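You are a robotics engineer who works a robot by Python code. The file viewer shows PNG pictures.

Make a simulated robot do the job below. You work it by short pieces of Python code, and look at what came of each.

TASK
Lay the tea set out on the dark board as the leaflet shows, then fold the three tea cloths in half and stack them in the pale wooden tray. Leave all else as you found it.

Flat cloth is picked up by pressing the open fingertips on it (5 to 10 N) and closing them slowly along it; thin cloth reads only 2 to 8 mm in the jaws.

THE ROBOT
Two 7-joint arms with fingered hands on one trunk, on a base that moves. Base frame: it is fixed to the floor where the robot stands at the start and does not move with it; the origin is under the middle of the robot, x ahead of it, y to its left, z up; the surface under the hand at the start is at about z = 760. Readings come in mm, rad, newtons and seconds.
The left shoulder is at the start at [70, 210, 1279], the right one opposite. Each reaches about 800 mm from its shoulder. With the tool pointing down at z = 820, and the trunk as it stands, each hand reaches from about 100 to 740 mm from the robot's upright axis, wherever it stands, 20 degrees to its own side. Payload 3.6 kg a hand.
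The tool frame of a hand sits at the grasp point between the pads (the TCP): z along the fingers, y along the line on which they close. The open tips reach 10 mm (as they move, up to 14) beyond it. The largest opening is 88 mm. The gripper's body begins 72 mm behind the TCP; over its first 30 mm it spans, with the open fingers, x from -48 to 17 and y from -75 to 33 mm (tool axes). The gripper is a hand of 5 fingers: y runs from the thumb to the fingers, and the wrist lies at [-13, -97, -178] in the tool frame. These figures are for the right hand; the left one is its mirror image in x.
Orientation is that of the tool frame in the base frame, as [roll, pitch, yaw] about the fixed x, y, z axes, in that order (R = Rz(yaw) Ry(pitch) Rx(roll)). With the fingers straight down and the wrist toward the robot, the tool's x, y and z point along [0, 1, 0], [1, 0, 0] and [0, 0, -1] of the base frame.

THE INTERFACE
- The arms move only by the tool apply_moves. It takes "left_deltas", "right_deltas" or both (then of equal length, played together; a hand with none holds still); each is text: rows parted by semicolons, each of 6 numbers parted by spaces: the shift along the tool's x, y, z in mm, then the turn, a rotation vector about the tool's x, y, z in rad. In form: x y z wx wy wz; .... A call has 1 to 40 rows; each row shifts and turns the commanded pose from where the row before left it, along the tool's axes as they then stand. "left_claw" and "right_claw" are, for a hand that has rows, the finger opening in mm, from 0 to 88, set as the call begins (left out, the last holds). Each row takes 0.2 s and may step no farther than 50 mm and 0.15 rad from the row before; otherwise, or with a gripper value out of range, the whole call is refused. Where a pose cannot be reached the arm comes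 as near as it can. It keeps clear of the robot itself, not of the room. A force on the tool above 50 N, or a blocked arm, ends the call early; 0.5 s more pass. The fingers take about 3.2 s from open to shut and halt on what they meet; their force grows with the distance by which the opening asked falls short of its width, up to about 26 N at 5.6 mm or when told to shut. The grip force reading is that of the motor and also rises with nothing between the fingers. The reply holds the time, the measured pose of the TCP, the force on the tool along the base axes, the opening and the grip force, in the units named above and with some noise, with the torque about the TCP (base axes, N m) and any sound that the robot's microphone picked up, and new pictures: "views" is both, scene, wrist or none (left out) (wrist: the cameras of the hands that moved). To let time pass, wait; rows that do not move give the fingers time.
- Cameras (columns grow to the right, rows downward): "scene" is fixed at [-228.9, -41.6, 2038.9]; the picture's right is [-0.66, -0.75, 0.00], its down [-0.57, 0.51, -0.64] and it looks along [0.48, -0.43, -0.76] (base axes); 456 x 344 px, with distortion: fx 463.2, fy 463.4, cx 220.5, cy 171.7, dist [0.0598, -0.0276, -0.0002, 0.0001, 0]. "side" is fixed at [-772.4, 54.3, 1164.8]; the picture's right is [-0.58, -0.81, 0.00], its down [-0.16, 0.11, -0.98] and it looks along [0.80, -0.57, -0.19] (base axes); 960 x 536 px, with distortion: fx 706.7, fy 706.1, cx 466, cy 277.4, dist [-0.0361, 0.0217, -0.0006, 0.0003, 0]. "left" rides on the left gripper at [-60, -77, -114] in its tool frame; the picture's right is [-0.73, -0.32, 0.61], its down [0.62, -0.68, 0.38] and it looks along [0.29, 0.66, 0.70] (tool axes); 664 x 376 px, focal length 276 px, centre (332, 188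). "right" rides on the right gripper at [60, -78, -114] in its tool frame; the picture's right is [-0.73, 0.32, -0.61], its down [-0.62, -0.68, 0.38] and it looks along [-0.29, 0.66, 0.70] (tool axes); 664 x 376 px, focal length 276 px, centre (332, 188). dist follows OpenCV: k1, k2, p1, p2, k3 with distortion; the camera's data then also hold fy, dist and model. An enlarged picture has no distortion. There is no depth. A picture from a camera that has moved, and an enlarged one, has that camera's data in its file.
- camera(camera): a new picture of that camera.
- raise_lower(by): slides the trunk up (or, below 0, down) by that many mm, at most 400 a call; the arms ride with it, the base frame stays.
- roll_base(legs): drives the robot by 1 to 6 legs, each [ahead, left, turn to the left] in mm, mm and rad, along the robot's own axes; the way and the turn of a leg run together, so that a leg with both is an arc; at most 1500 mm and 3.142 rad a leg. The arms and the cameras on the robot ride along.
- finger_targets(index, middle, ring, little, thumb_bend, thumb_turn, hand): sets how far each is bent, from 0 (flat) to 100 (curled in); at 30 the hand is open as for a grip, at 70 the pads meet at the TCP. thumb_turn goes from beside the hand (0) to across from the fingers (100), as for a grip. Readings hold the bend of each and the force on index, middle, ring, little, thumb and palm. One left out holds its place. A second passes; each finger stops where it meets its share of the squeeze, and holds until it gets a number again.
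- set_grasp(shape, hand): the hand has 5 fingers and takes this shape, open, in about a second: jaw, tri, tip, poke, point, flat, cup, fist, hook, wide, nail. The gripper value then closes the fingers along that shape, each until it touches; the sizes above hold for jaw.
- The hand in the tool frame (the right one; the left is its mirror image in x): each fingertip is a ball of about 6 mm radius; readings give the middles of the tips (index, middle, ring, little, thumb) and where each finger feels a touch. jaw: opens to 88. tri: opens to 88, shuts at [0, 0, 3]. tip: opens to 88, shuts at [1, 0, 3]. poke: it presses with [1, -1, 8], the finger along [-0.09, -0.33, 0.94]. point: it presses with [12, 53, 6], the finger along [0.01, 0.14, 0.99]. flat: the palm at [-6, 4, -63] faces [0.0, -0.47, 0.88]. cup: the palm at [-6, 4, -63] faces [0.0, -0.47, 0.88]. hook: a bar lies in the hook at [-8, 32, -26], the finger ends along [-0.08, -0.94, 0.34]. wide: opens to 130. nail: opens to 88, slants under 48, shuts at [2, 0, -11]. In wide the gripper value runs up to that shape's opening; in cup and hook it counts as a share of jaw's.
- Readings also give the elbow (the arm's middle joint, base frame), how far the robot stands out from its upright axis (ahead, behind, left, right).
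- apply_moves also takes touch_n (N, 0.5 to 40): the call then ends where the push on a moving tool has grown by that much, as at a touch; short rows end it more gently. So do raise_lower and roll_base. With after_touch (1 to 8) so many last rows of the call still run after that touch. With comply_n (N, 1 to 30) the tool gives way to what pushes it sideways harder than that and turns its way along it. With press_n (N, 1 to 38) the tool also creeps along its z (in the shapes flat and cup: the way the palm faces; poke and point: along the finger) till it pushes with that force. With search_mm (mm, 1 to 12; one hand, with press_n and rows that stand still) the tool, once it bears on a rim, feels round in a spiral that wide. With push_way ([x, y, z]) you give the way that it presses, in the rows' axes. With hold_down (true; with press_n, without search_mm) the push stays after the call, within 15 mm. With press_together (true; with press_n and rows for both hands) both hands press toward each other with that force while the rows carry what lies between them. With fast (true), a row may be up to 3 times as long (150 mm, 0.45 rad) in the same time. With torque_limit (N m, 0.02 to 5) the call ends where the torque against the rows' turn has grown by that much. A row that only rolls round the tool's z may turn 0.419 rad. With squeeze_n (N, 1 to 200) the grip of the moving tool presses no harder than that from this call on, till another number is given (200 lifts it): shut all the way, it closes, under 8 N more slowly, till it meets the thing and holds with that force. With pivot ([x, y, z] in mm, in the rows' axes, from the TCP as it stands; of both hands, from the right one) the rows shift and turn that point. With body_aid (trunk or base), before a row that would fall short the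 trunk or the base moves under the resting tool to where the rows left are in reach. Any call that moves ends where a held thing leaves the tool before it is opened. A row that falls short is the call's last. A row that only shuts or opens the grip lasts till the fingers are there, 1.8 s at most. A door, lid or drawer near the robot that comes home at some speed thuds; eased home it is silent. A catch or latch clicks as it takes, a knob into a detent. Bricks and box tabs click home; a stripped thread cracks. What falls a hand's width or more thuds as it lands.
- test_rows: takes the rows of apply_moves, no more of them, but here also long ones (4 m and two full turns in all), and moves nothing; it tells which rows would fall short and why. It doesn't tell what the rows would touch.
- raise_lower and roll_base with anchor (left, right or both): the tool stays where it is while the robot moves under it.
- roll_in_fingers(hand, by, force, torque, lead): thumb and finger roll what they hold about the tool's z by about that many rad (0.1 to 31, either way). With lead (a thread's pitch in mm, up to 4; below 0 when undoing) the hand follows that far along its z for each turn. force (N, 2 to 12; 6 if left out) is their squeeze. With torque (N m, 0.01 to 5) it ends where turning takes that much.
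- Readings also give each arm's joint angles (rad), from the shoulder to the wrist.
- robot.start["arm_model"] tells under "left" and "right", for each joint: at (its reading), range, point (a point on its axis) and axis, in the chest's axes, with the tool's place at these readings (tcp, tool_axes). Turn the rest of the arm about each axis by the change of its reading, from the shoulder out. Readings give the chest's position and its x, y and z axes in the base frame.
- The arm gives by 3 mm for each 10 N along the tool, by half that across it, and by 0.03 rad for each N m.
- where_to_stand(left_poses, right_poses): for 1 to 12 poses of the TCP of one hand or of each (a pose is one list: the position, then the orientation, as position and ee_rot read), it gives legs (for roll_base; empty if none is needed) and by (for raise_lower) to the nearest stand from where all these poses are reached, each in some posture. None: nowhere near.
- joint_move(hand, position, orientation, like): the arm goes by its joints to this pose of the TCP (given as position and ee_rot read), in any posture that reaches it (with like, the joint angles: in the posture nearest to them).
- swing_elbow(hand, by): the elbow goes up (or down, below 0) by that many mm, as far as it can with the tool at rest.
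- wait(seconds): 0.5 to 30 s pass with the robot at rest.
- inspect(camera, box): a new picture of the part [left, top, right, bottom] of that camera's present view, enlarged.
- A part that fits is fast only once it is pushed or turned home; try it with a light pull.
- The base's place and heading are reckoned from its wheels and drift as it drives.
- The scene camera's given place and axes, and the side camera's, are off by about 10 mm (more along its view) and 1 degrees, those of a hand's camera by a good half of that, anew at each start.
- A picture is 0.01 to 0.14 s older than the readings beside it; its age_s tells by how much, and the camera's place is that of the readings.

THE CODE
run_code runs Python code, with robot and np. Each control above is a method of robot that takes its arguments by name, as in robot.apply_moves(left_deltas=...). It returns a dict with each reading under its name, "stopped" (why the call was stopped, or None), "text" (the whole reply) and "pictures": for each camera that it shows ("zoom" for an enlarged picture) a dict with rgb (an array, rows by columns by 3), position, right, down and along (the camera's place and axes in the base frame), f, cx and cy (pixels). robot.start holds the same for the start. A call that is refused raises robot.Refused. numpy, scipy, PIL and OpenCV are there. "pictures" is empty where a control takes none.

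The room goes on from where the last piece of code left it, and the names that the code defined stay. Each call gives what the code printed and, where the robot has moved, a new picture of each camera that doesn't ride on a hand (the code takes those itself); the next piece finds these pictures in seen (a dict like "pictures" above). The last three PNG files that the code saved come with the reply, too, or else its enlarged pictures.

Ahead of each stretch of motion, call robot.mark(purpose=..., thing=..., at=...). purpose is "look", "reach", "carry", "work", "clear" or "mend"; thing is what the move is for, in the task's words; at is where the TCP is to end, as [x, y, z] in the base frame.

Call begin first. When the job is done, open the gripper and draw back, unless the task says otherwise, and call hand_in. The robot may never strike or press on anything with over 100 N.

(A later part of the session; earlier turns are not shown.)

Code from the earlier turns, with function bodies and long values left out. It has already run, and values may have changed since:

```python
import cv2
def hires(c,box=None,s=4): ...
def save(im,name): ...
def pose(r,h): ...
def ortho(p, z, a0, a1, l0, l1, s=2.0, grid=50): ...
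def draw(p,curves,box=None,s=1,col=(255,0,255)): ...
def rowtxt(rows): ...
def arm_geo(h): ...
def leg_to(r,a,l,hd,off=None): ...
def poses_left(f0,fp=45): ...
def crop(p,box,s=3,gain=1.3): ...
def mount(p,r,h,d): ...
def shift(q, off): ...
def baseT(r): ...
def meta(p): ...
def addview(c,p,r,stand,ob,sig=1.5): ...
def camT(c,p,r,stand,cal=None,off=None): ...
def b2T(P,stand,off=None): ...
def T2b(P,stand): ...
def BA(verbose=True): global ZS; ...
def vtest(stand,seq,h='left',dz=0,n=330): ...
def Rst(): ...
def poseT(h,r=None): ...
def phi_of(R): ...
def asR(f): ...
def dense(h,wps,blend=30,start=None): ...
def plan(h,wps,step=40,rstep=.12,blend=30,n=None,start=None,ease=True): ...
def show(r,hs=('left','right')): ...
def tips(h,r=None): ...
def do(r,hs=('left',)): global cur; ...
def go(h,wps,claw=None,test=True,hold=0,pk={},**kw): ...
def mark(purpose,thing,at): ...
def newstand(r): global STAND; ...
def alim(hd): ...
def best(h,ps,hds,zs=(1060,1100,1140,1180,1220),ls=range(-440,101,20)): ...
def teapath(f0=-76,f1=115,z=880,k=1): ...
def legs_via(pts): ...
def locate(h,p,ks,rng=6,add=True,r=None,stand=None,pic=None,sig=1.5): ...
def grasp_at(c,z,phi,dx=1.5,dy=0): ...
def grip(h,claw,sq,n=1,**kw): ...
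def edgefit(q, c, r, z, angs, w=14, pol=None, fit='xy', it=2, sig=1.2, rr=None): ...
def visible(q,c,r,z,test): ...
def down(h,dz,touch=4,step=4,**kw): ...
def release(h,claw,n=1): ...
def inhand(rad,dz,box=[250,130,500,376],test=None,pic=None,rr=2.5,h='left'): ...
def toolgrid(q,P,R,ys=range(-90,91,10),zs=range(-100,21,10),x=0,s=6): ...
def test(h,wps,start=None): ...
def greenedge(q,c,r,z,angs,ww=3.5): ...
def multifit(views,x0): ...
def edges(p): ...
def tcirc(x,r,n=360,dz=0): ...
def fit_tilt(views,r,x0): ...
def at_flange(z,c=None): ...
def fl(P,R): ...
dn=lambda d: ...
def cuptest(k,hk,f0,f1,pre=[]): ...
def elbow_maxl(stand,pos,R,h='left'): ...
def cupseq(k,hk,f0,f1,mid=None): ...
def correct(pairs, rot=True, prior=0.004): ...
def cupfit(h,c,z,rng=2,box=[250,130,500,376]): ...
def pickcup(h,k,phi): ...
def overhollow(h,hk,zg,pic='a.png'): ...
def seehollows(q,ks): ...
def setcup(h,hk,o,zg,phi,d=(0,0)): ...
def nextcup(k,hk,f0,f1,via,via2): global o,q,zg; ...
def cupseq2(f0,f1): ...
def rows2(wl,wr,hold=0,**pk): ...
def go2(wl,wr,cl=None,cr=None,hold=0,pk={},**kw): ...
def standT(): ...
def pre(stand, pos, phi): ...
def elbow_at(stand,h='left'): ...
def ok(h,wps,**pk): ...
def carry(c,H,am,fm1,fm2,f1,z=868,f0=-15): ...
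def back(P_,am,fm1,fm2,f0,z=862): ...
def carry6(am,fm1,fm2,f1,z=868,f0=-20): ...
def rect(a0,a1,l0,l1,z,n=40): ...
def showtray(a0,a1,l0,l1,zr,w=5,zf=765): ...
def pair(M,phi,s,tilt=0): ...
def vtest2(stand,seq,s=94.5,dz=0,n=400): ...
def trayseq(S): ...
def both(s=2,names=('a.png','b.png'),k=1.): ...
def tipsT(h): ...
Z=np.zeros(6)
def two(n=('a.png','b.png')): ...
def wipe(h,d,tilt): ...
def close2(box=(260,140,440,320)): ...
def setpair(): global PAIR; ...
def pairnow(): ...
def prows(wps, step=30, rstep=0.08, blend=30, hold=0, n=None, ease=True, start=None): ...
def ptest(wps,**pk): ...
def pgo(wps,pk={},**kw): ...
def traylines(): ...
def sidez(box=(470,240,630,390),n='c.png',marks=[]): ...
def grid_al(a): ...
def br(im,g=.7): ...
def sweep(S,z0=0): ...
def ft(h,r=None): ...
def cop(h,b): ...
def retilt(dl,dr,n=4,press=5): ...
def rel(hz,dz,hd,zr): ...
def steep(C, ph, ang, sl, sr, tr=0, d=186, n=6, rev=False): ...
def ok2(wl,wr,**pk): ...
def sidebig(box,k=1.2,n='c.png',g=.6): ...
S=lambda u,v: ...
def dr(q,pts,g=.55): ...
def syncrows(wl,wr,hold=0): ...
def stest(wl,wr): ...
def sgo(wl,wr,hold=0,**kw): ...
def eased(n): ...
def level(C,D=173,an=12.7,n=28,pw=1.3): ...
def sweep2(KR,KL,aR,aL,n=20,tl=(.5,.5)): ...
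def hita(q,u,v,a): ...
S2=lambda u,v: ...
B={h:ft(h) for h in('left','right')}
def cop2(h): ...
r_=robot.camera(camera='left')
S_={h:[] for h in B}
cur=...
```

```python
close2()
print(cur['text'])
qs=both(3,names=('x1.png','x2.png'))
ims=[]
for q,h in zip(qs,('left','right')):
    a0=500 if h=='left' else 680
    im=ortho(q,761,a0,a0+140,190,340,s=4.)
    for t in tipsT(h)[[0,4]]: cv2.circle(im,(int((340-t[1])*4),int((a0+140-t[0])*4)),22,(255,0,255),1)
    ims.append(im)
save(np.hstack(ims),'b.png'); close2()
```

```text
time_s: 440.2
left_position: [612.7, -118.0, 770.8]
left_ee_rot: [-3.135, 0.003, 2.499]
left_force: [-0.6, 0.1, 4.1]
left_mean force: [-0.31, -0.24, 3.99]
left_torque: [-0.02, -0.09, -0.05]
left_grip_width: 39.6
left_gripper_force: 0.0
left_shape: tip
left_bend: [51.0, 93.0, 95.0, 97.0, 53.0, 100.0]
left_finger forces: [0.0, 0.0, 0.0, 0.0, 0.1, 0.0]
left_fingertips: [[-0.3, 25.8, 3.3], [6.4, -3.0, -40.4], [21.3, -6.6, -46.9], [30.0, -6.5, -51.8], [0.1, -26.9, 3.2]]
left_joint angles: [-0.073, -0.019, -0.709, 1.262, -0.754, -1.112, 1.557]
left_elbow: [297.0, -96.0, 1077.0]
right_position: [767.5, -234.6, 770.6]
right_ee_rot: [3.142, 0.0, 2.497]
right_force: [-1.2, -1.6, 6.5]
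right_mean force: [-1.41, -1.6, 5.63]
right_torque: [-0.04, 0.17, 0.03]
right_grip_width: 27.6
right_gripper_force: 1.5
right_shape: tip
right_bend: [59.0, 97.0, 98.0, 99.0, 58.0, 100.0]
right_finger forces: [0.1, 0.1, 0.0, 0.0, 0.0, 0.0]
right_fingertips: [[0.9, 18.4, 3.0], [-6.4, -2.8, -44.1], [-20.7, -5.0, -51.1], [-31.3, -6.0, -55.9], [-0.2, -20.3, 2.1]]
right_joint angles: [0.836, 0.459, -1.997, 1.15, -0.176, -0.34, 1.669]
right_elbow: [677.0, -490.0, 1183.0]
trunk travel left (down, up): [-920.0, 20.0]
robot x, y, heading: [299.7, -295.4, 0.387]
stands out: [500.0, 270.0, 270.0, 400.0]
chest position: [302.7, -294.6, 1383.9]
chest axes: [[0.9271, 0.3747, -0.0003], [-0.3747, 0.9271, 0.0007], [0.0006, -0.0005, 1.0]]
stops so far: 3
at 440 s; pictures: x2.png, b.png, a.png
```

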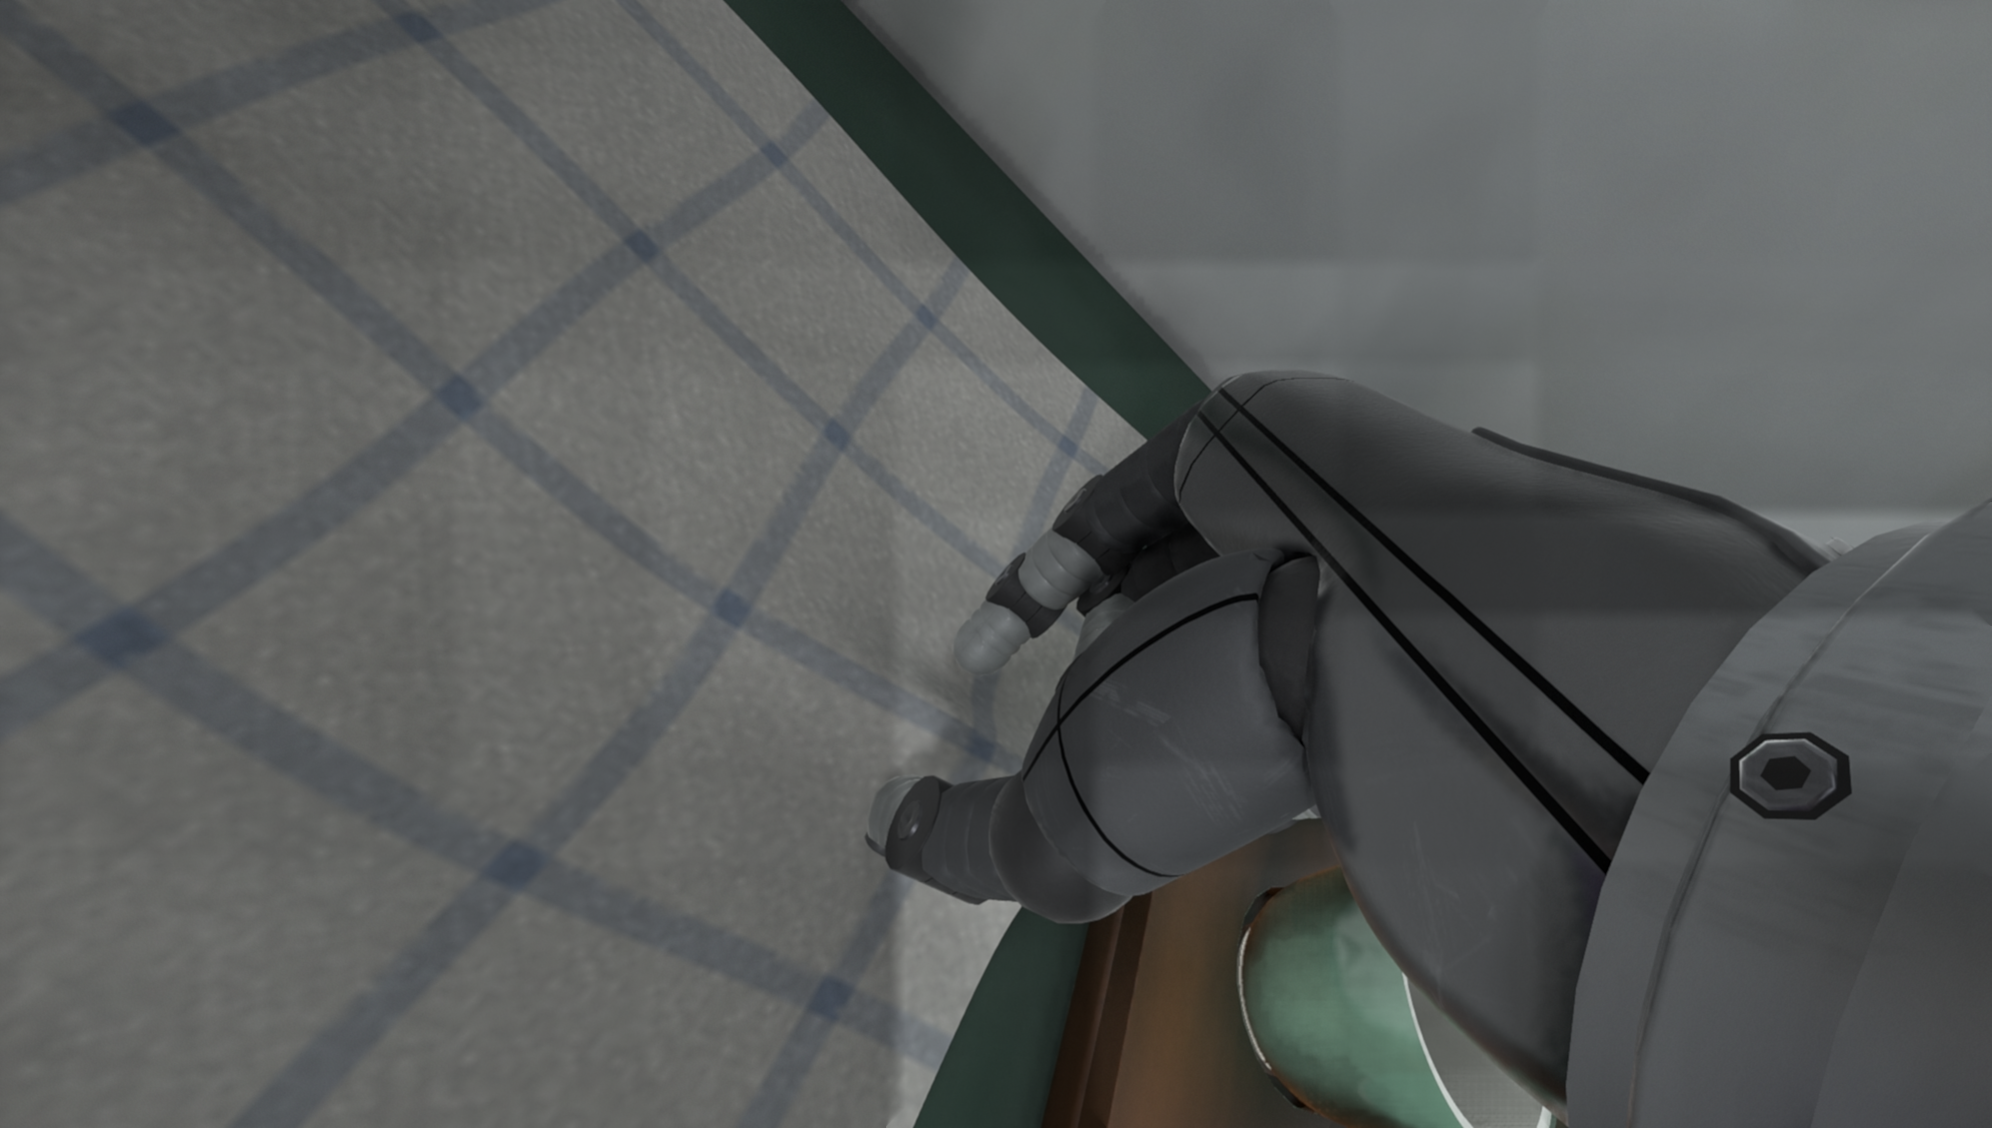

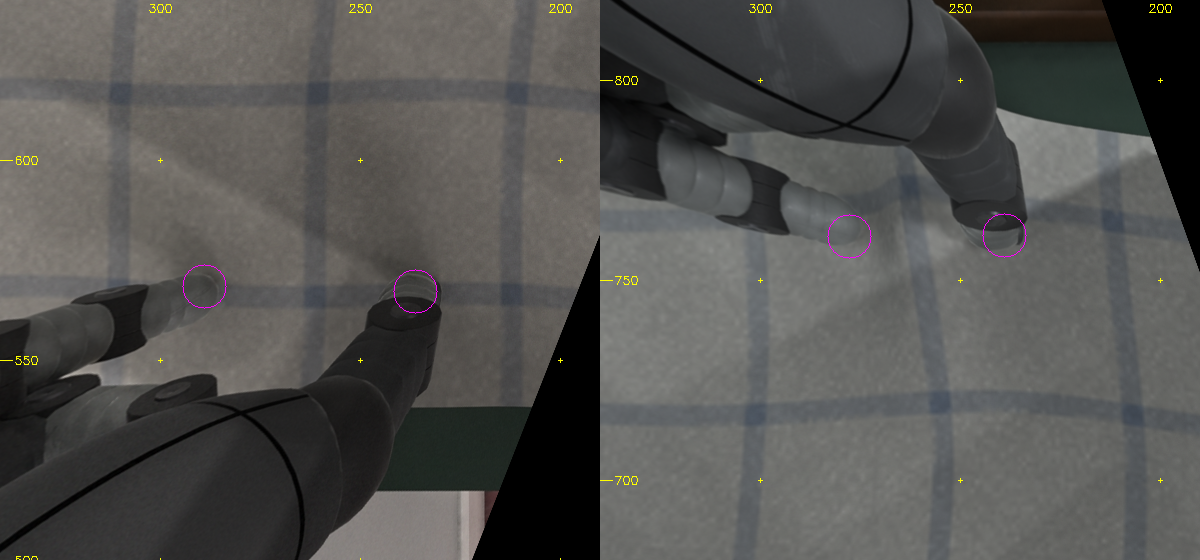

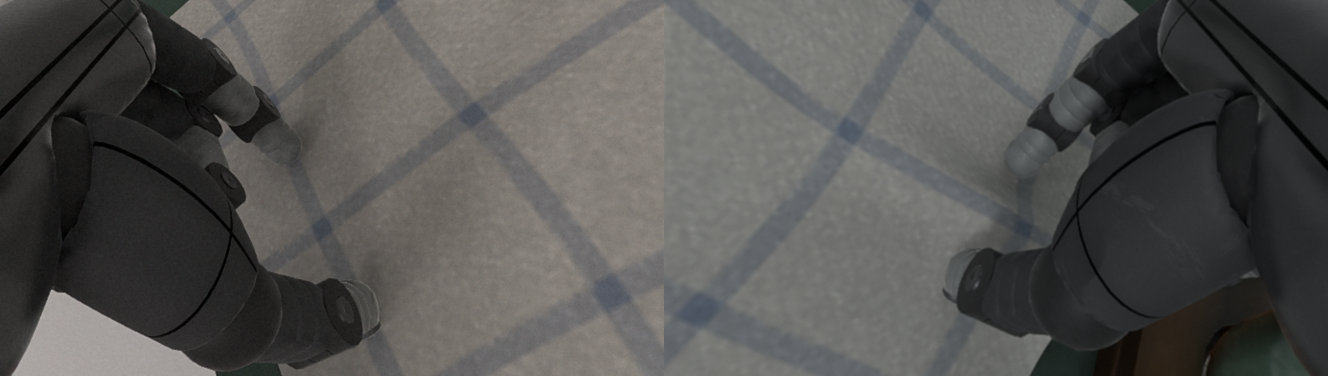

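```python
r=do(robot.apply_moves(left_deltas=rowtxt([np.array([0,0,.5,0,0,0])]+[Z]*2),press_n=6.5),('left','right'))
print(cop2('left'),tips('left')[[0,4]].tolist(),tips('right')[[0,4]].tolist())
F=cur['left_mean force'][2]
if 4.8<F<9:
    rows=rowtxt([Z]*6)
    r=do(robot.apply_moves(left_deltas=rows,right_deltas=rows,left_claw=0,right_claw=0,press_n=6,squeeze_n=7.5),('left','right'))
    for h in B: print(h,tips(h)[[0,4]].tolist(),cur[h+'_finger forces'])
close2()
```

```text
t 441.3 stopped None base [417.9 -64.2] 58.0 chest z 1384.0
  left [567.6 263.2 770.7] phi 89.1 z [0.004, -0.006] F [-0.4 -0.1  7.3] w 39.6 gf 0.0 ff [0.1, 0.1, 0.0, 0.0, 0.1, 0.1] elbow [ 298.9   95.8 1077. ] q [-0.07, -0.02, -0.71, 1.26, -0.76, -1.11, 1.56]
  right [761.5 259.2 770.9] phi 88.9 z [-0.0, -0.0] F [-0.1 -1.8  7.1] w 24.8 gf 0.6 ff [0.0, 0.0, 0.0, 0.0, 0.1, 0.1] elbow [ 837.7   -0.8 1183. ] q [0.84, 0.46, -2.0, 1.15, -0.18, -0.34, 1.67]
  > left_mean force: [-0.36, -0.01, 6.58]
  > right_mean force: [-1.19, -1.61, 6.5]
  > left joints allow a turn about the tool's z of: [2.094, -0.175]
(np.float64(6.6), np.float64(-12.8), np.float64(0.2)) [[-0.3, 25.8, 3.3], [0.0, -25.3, 2.5]] [[0.9, 18.4, 3.0], [0.2, -19.8, 2.7]]
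t 444.9 stopped None base [417.9 -64.2] 58.0 chest z 1383.9
  left [568.  263.5 770.2] phi 89.1 z [0.004, -0.006] F [-0.4 -0.   7.2] w 10.8 gf 6.9 ff [0.0, 0.0, 0.1, 0.0, 0.0, 0.0] elbow [ 299.7   96.4 1077. ] q [-0.07, -0.02, -0.71, 1.26, -0.76, -1.11, 1.56]
  right [761.7 260.2 769.5] phi 88.9 z [0.002, 0.006] F [-0.1 -0.8  6.8] w 10.8 gf 7.5 ff [0.0, 0.0, 0.0, 0.0, 0.0, 0.0] elbow [ 836.9   -1.3 1181. ] q [0.83, 0.46, -1.98, 1.14, -0.19, -0.34, 1.67]
  > left_mean force: [-0.41, 1.09, 5.28]
  > right_mean force: [-0.91, -0.86, 6.94]
  > left joints allow a turn about the tool's z of: [2.094, -0.175]
  > right joints allow a turn about the tool's z of: [1.92, -1.047]
left [[-0.2, 13.8, 2.3], [-0.9, 0.8, 0.2]] [0.0, 0.0, 0.1, 0.0, 0.0, 0.0]
right [[1.7, 7.0, 1.8], [0.8, -6.4, 1.3]] [0.0, 0.0, 0.0, 0.0, 0.0, 0.0]
at 445 s; pictures: scene, side, a.png
```

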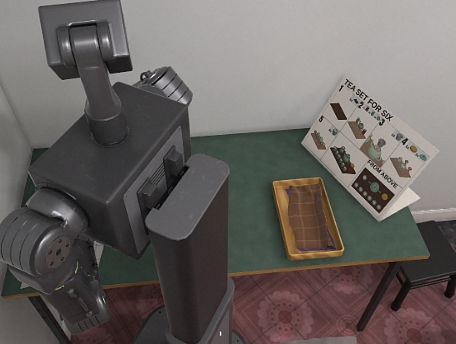

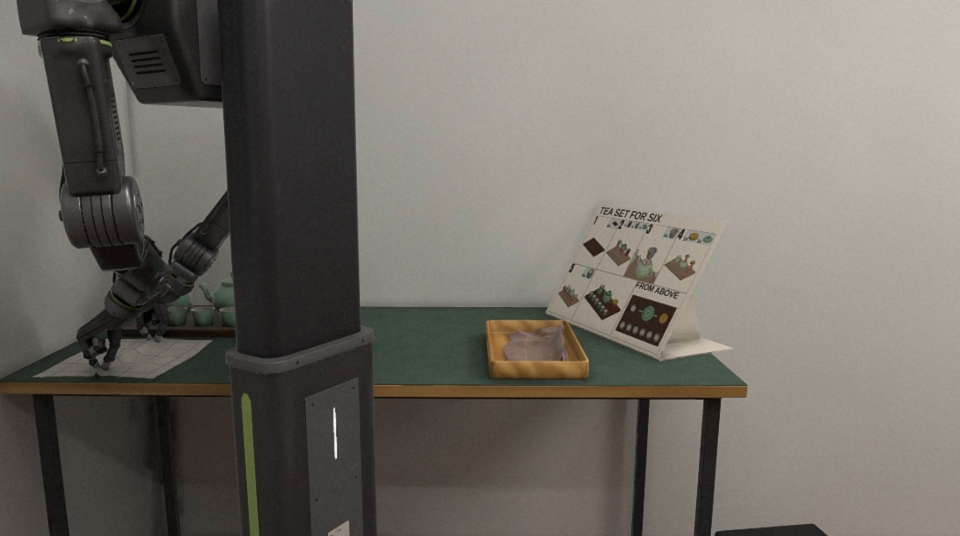

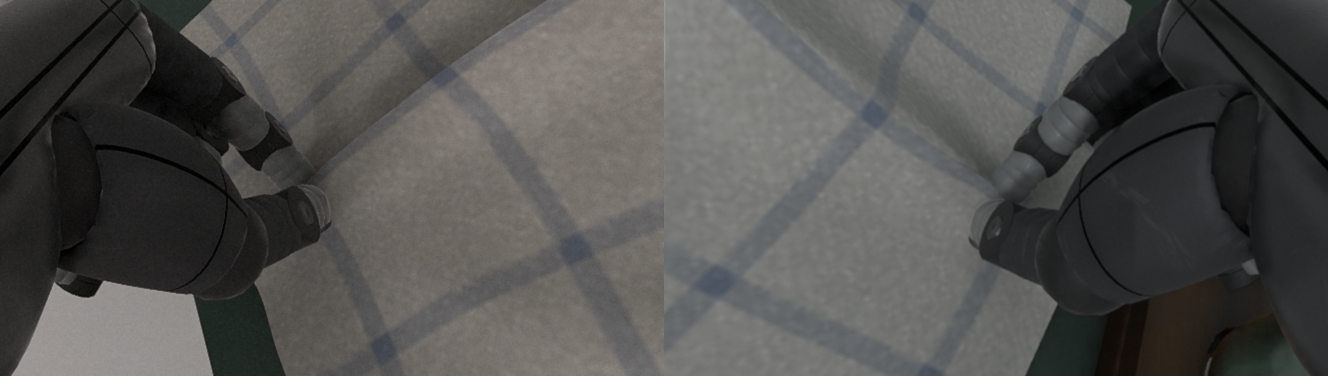

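```python
setpair(); M,ph=pairnow(); PAIR['s']-=2.
mark('work','white tea cloth',(600,255,918))
r=pgo([((M[0]-1,M[1]+1,805),ph,0)],pk=dict(step=9))
for h in B: t=tips(h); print(h,t[[0,4]].tolist(),'dy',round(t[0,1]-t[4,1],1),cur[h+'_finger forces'])
two()
```

```text
pair [664.9 261.9 769.9] 89.0 {'s': np.float64(96.90001289989594)}
t 446.7 stopped None base [417.9 -64.2] 58.0 chest z 1383.9
  left [568.4 264.4 802.6] phi 89.1 z [-0.007, -0.001] F [ 0.3 -0.   0. ] w 10.8 gf 7.8 ff [0.0, 0.1, 0.1, 0.0, 0.0, 0.0] elbow [ 288.4   88.2 1077. ] q [-0.11, -0.0, -0.7, 1.42, -0.74, -1.2, 1.46]
  right [759.1 261.5 802.8] phi 88.9 z [-0.0, -0.006] F [ 0.1  0.1 -1. ] w 9.9 gf 7.1 ff [0.0, 0.1, 0.1, 0.0, 0.0, 0.0] elbow [ 858.7    0.9 1207. ] q [0.94, 0.52, -2.05, 1.33, -0.06, -0.43, 1.6]
  > left joints allow a turn about the tool's z of: [1.92, -0.349]
  > right joints allow a turn about the tool's z of: [2.443, -1.571]
pair [663.8 263.  802.7] 89.1 190.8
left [[-0.2, 12.7, 2.7], [-0.9, 0.8, 0.2]] dy 11.9 [0.0, 0.1, 0.1, 0.0, 0.0, 0.0]
right [[2.5, 5.2, 2.3], [0.8, -6.4, 1.3]] dy 11.6 [0.0, 0.1, 0.1, 0.0, 0.0, 0.0]
at 448 s; pictures: scene, side, a.png, b.png
```

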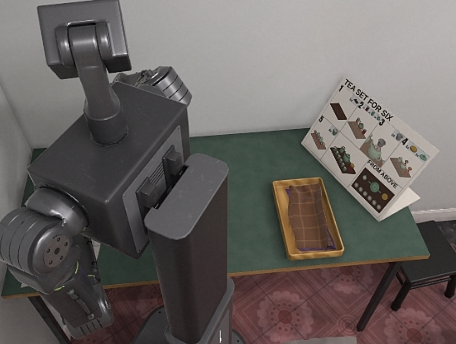

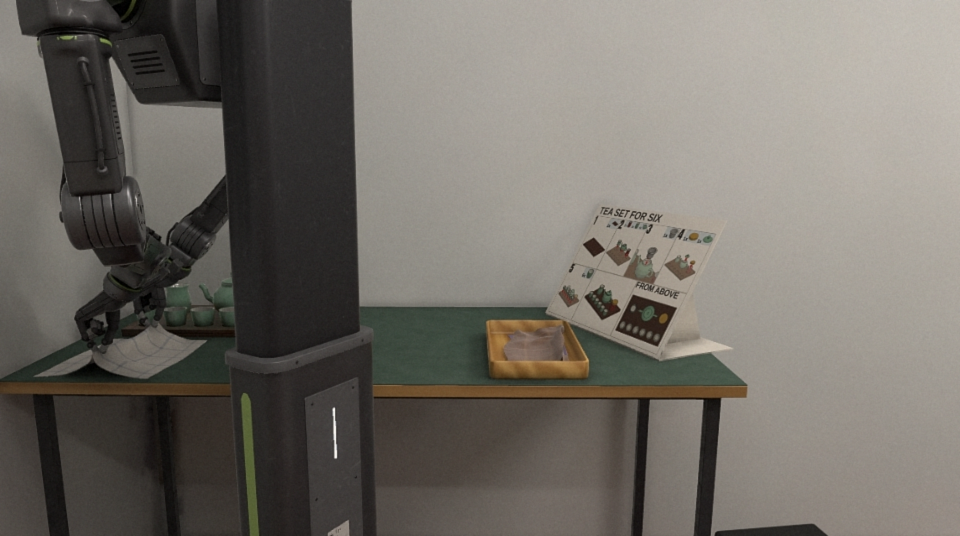

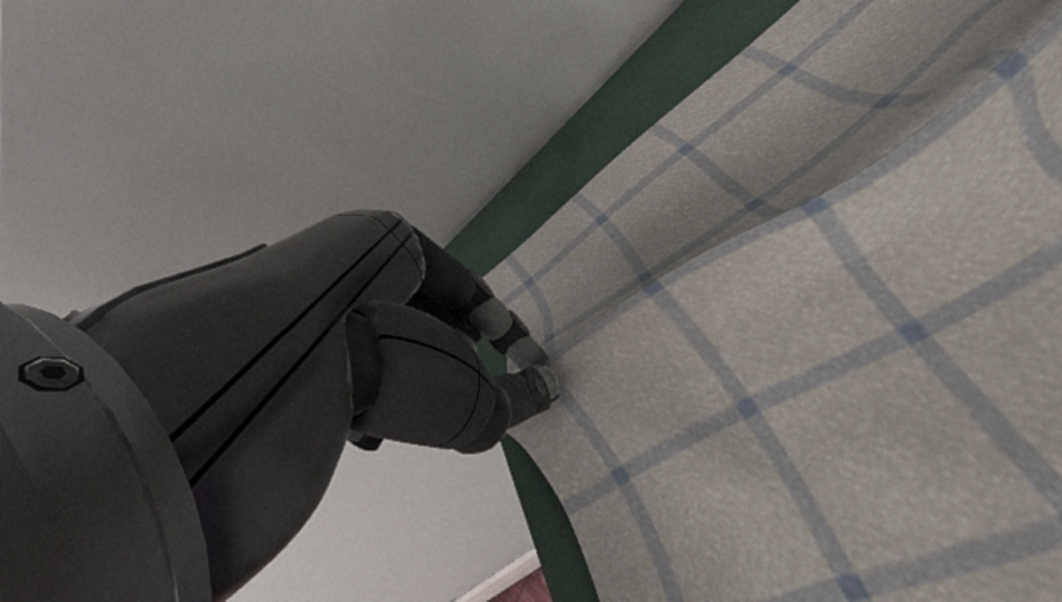

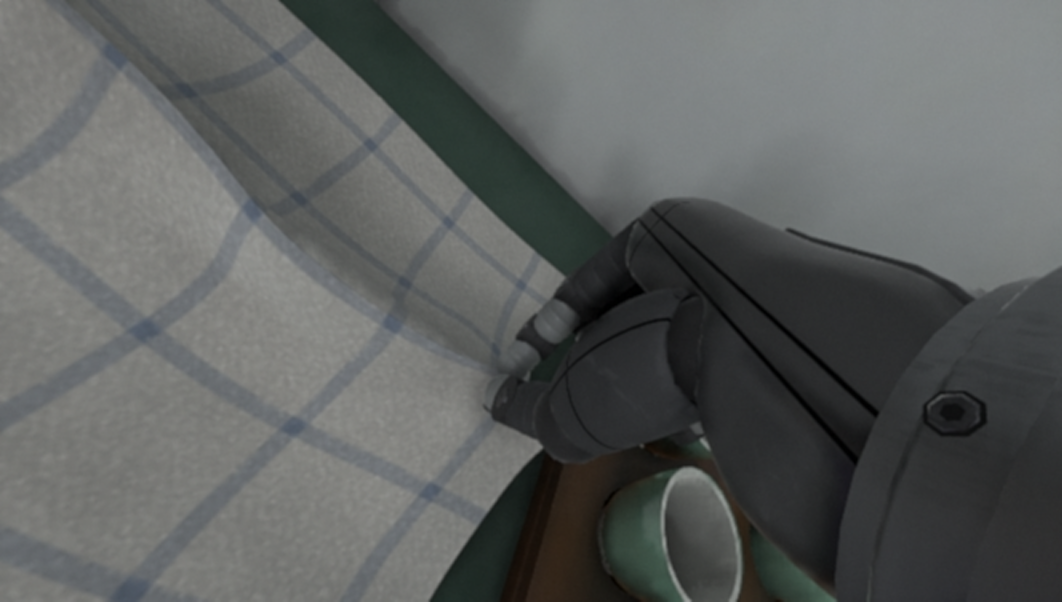

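```python
a=hires('left',[300,185,400,275],s=6)['rgb']; b=hires('right',[264,185,364,275],s=6)['rgb']; save(br(np.hstack([a,b]),.6),'a.png')
sidebig((30,290,220,385),n='b.png',k=1.1)
W=[((655,258,865),84,0),((612,250,918),62,0)]
print(ptest(W,step=22,rstep=.05))
s=standT()
for (P,R),sg in zip(pair((612,250,918),62,95),(1,-1)):
    e=P+sg*32*R[:,0]; print(P.round(),'end radius',np.hypot(*(e[:2]-s[:2])))
ST=(412,-104,-57)
print(vtest2(s.tolist(),[((612,250,918),62,0),((686,-410,925),-90,.5,ST),((686,-432,885),-90,.5,ST),((686,-498,838),-90,.5,ST),((686,-572,805),-90,.5,ST)],s=95))
for ST in [(420,-112,-60),(425,-112,-65),(425,-110,-58)]:
    print(ST,vtest2(s.tolist(),[((612,250,918),62,0),((686,-410,925),-90,.5,ST),((686,-432,885),-90,.5,ST),((686,-498,838),-90,.5,ST),((686,-575,800),-90,.5,ST)],s=95))
```

```text
OK 12
[528. 295. 918.] end radius 382.6621310938823
[696. 205. 918.] end radius 398.18731864792096
l row 5: the arm is stretched
(420, -112, -60) OK
(425, -112, -65) OK
(425, -110, -58) OK
at 449 s; pictures: scene, side, a.png, b.png
```

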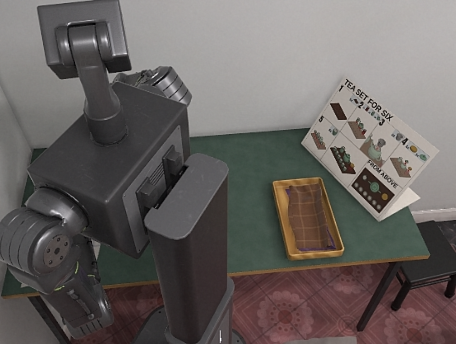

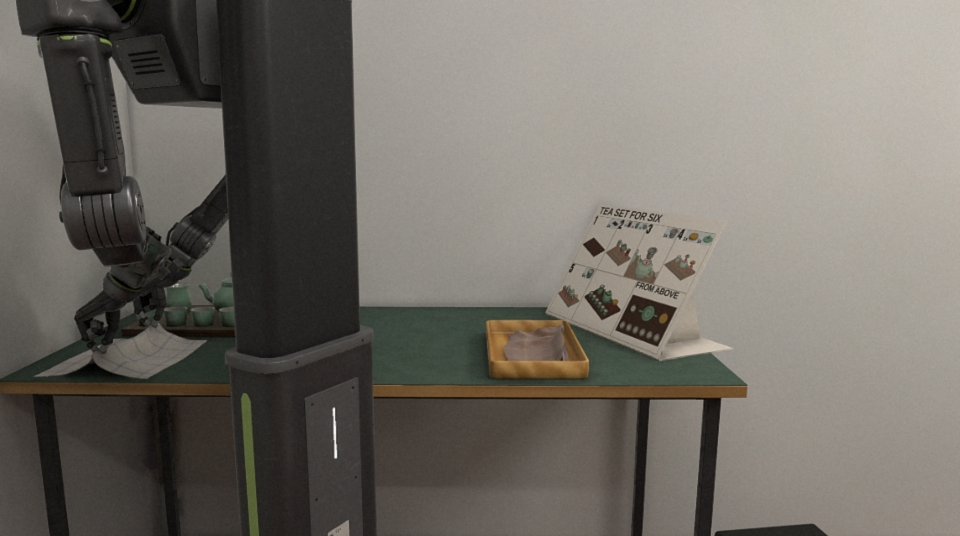

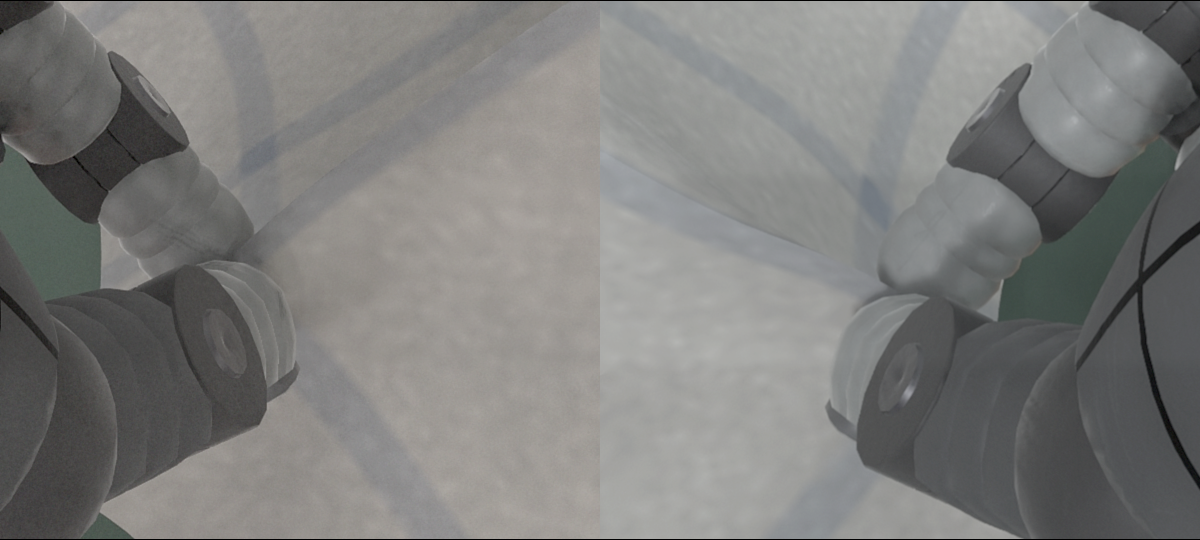

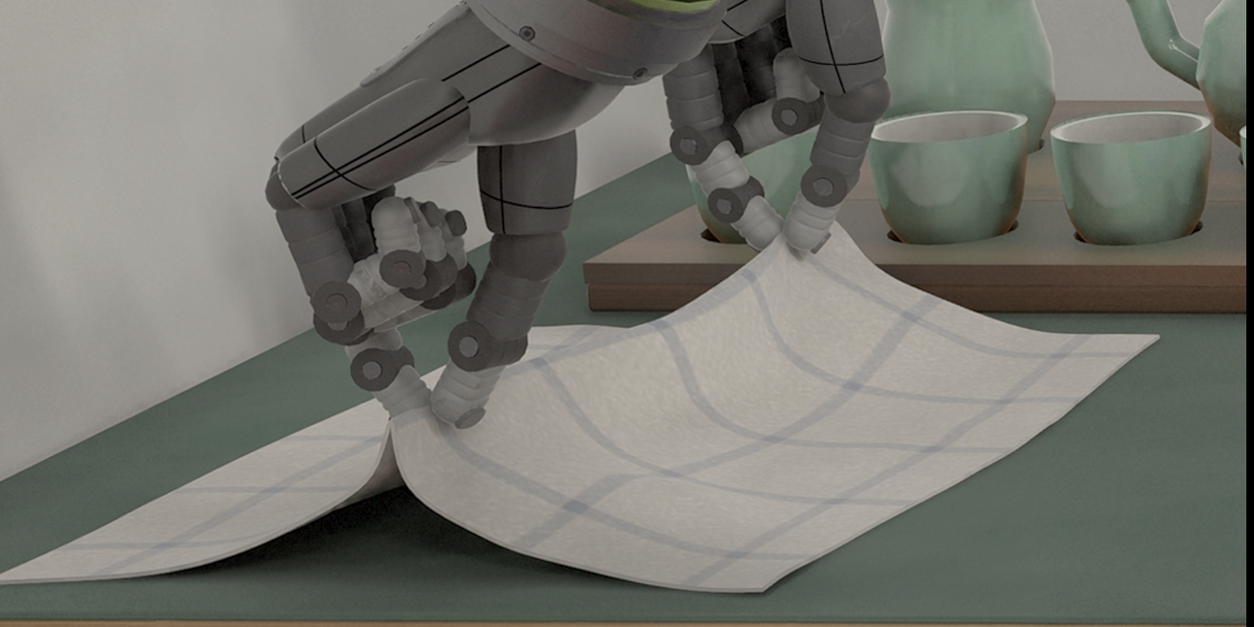

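```python
mark('work','white tea cloth',(612,250,918))
r=pgo(W,pk=dict(step=19,rstep=.045))
for h in B: t=tips(h); print(h,t[[0,4]].tolist(),'dy',round(t[0,1]-t[4,1],1),cur[h+'_finger forces'])
two()
sidebig((20,240,230,385),n='c.png',k=1.)
```

```text
t 451.8 stopped None base [417.9 -64.2] 58.0 chest z 1383.5
  left [528.2 295.5 917.9] phi 62.0 z [0.002, -0.001] F [-0.9 -2.9 -1.3] w 10.8 gf 7.8 ff [0.0, 0.0, 0.1, 0.0, 0.1, 0.0] elbow [ 192.   125.9 1088. ] q [-0.18, 0.33, -0.64, 2.05, -0.32, -1.24, 0.84]
  right [695.4 205.  917.8] phi 62.2 z [-0.005, 0.005] F [ 0.7 -0.1  0.3] w 9.9 gf 7.4 ff [0.0, 0.0, 0.1, 0.1, 0.0, 0.1] elbow [ 884.2  -27.6 1226. ] q [0.96, 0.65, -1.97, 2.02, 0.04, -1.26, 1.82]
  > left joints allow a turn about the tool's z of: [4.887, -0.524]
  > right joints allow a turn about the tool's z of: [0.175, -6.109]
pair [611.8 250.2 917.8] 61.6 190.1
left [[-0.2, 12.7, 2.7], [-0.9, 0.8, 0.2]] dy 11.9 [0.0, 0.0, 0.1, 0.0, 0.1, 0.0]
right [[0.1, 5.5, 1.6], [0.8, -4.8, 0.9]] dy 10.3 [0.0, 0.0, 0.1, 0.1, 0.0, 0.1]
at 452 s; pictures: scene, side, a.png, b.png, c.png
```

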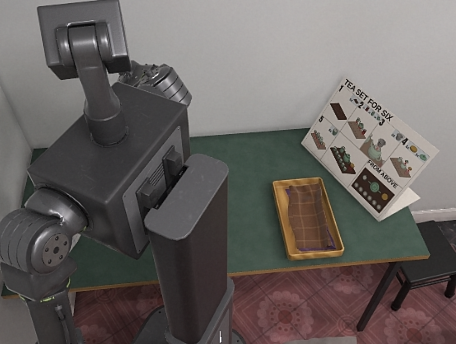

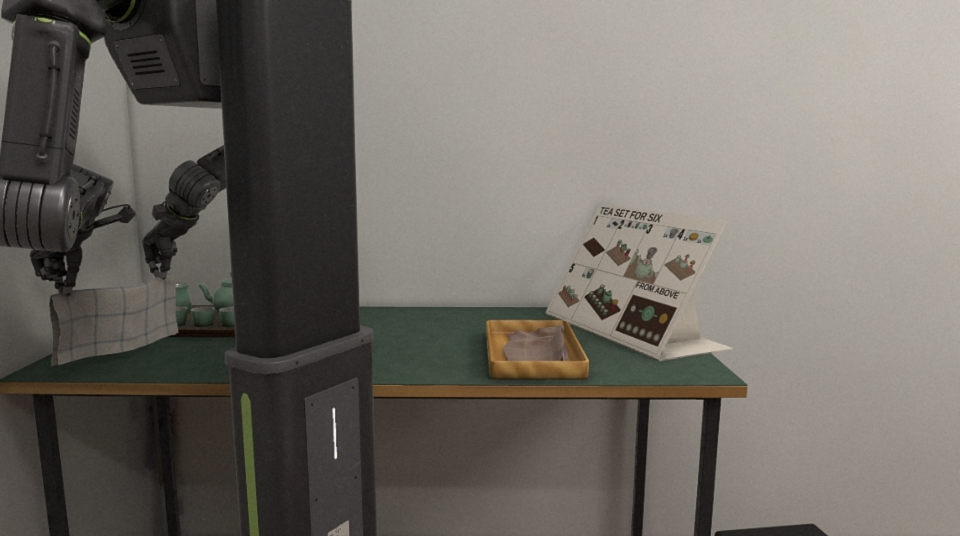

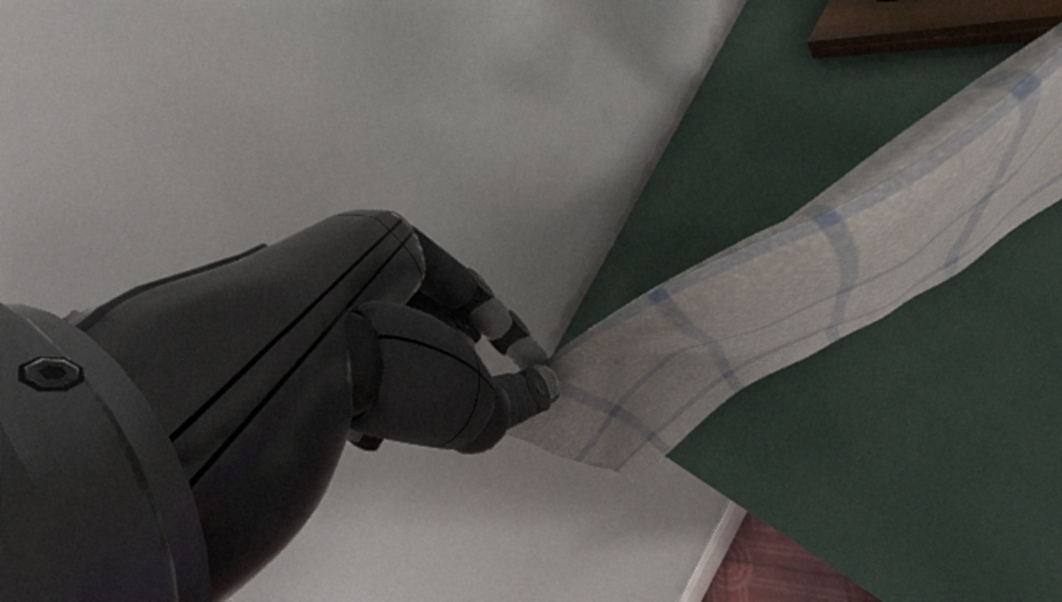

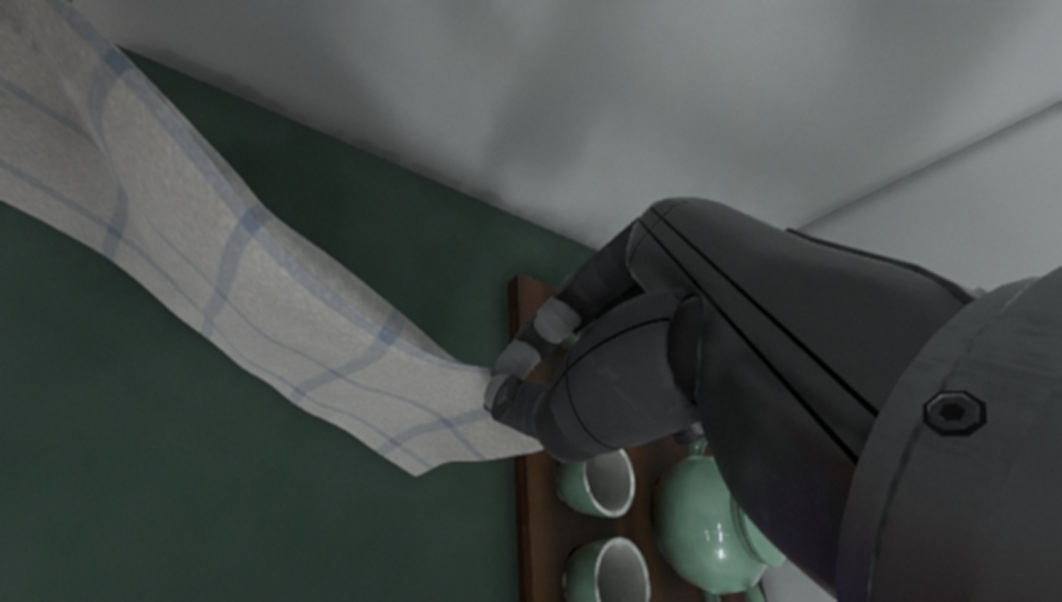

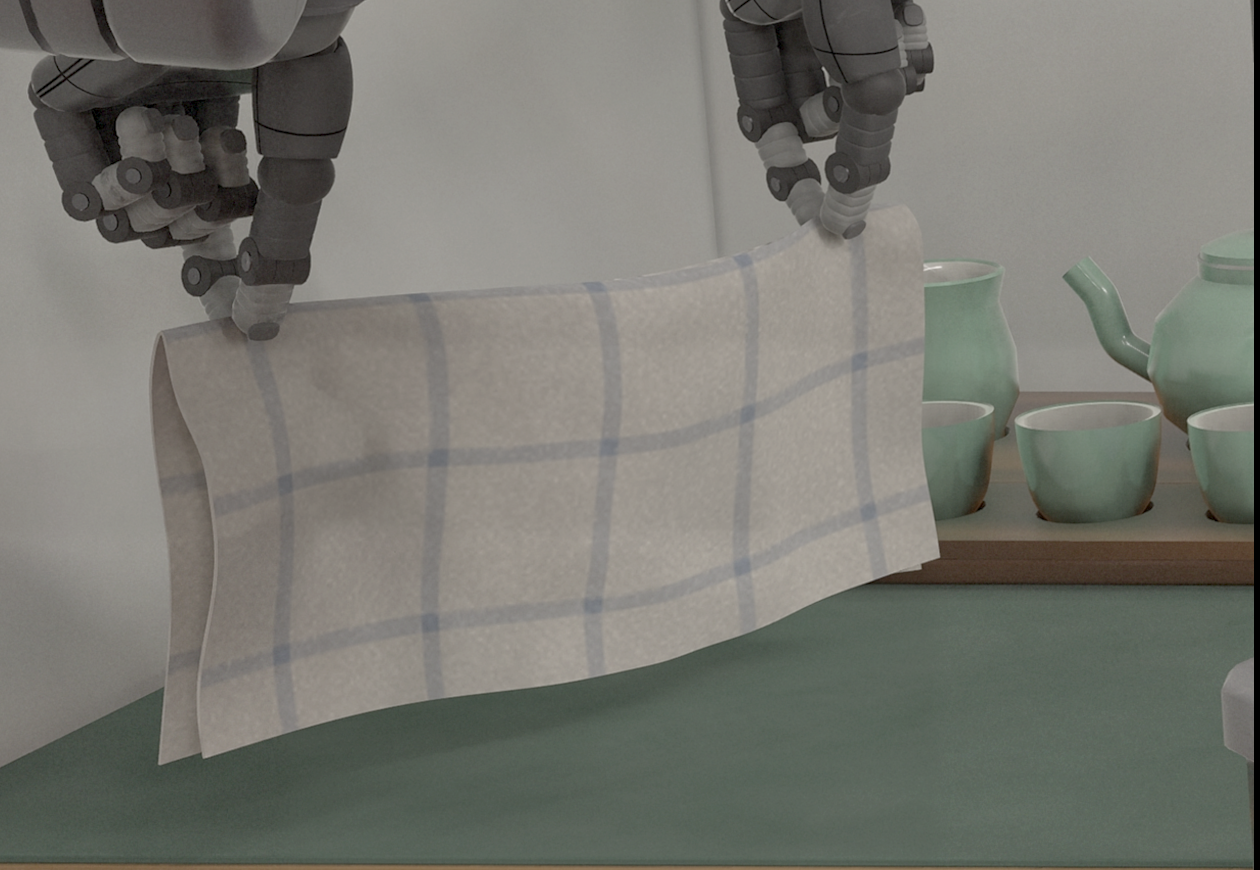

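```python
a=hires('left',[300,185,400,275],s=6)['rgb']; b=hires('right',[264,185,364,275],s=6)['rgb']; save(br(np.hstack([a,b]),.6),'a.png')
q=sidebig((135,255,190,300),n='b.png',k=3.)
for h in B: print(h,tipsT(h)[[0,4]].round(1).tolist())
print(cur['right_bend'],cur['left_bend'])
ST=(422,-110,-60)
print(legs_via([ST]))
```

```text
left [[534.4, 306.6, 915.2], [529.4, 295.8, 917.7]]
right [[697.9, 209.9, 916.2], [692.5, 201.1, 916.9]]
[71.0, 100.0, 100.0, 100.0, 67.0, 100.0] [64.0, 100.0, 100.0, 100.0, 74.0, 100.0]
[[5.829678782147962, -54.98140453698275, -2.0603113080380058]]
at 452 s; pictures: a.png, b.png
```

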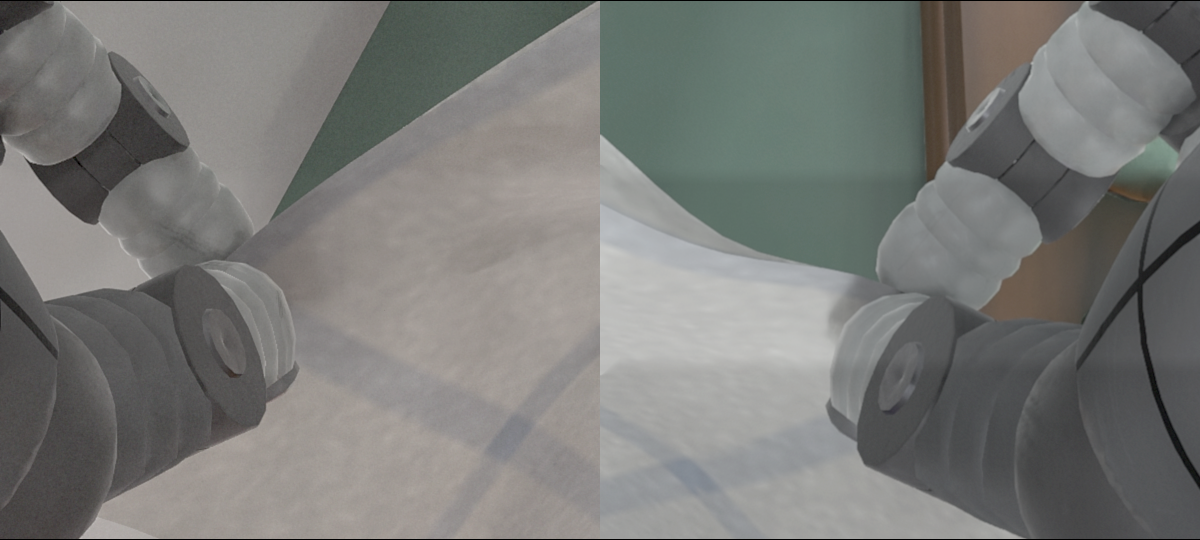

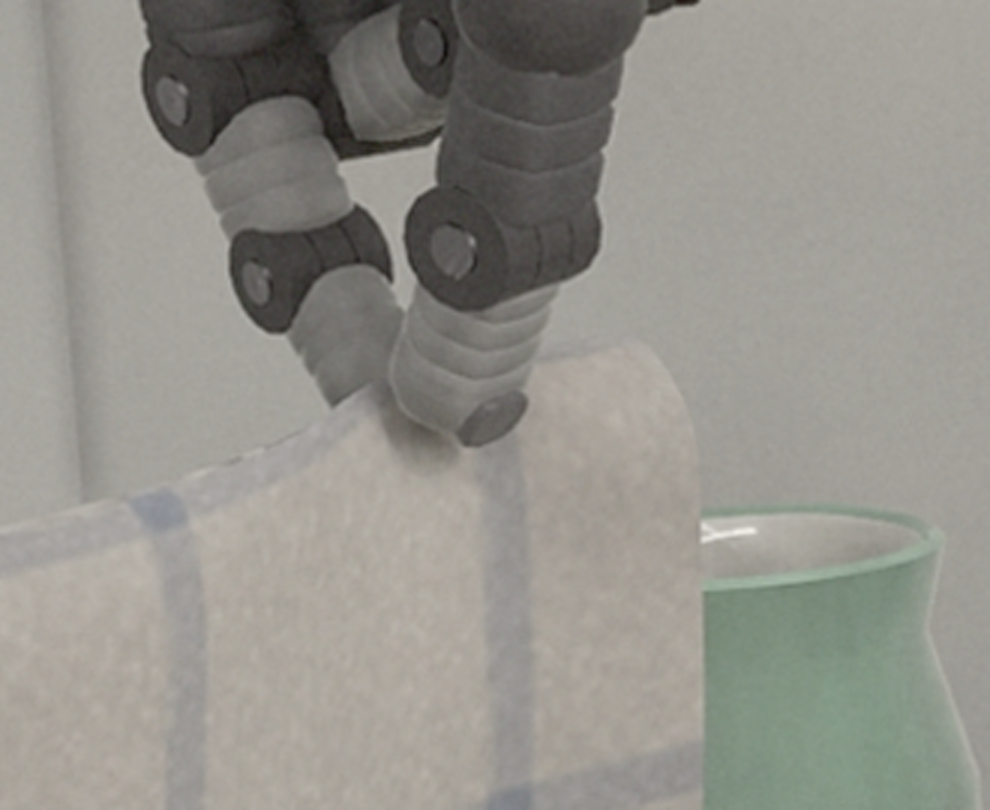

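```python
ST=(423,-108,-58.5)
mark('carry','white tea cloth',(686,-572,805))
r=robot.roll_base(legs=legs_via([ST])); newstand(r); do(r,('left','right'))
print(standT(),pairnow())
for h in B: t=tips(h); print(h,t[[0,4]].tolist(),'dy',round(t[0,1]-t[4,1],1))
qs=both(2,names=('x1.png','x2.png'))
save(draw(qs[0],traylines()),'a.png'); save(draw(qs[1],traylines()),'b.png')
sidebig((400,230,630,385),n='c.png',k=.9)
```

```text
t 457.5 stopped None base [ 423.6 -107.5] -58.4 chest z 1383.4
  left [ 695.2 -362.6  917.8] phi -54.4 z [-0.001, 0.001] F [-2.   2.  -0.9] w 10.6 gf 7.7 ff [0.0, 0.0, 0.0, 0.0, 0.0, 0.0] elbow [ 693.3   14.6 1088. ] q [-0.18, 0.33, -0.64, 2.04, -0.32, -1.24, 0.84]
  right [ 539.4 -472.6  918. ] phi -54.0 z [0.001, -0.001] F [-0.6 -0.2  0.2] w 9.9 gf 7.6 ff [0.1, 0.0, 0.1, 0.0, 0.0, 0.1] elbow [ 249.3 -538.6 1226. ] q [0.96, 0.65, -1.97, 2.03, 0.05, -1.27, 1.81]
[ 423.6 -107.5  -58.4] (array([ 617.3, -417.6,  917.9]), np.float64(-54.787284507251925))
left [[-1.7, 13.4, 2.0], [0.2, 1.2, -0.2]] dy 12.2
right [[0.1, 5.5, 1.6], [0.8, -4.8, 0.9]] dy 10.3
at 459 s; pictures: scene, side, a.png, b.png, c.png
```

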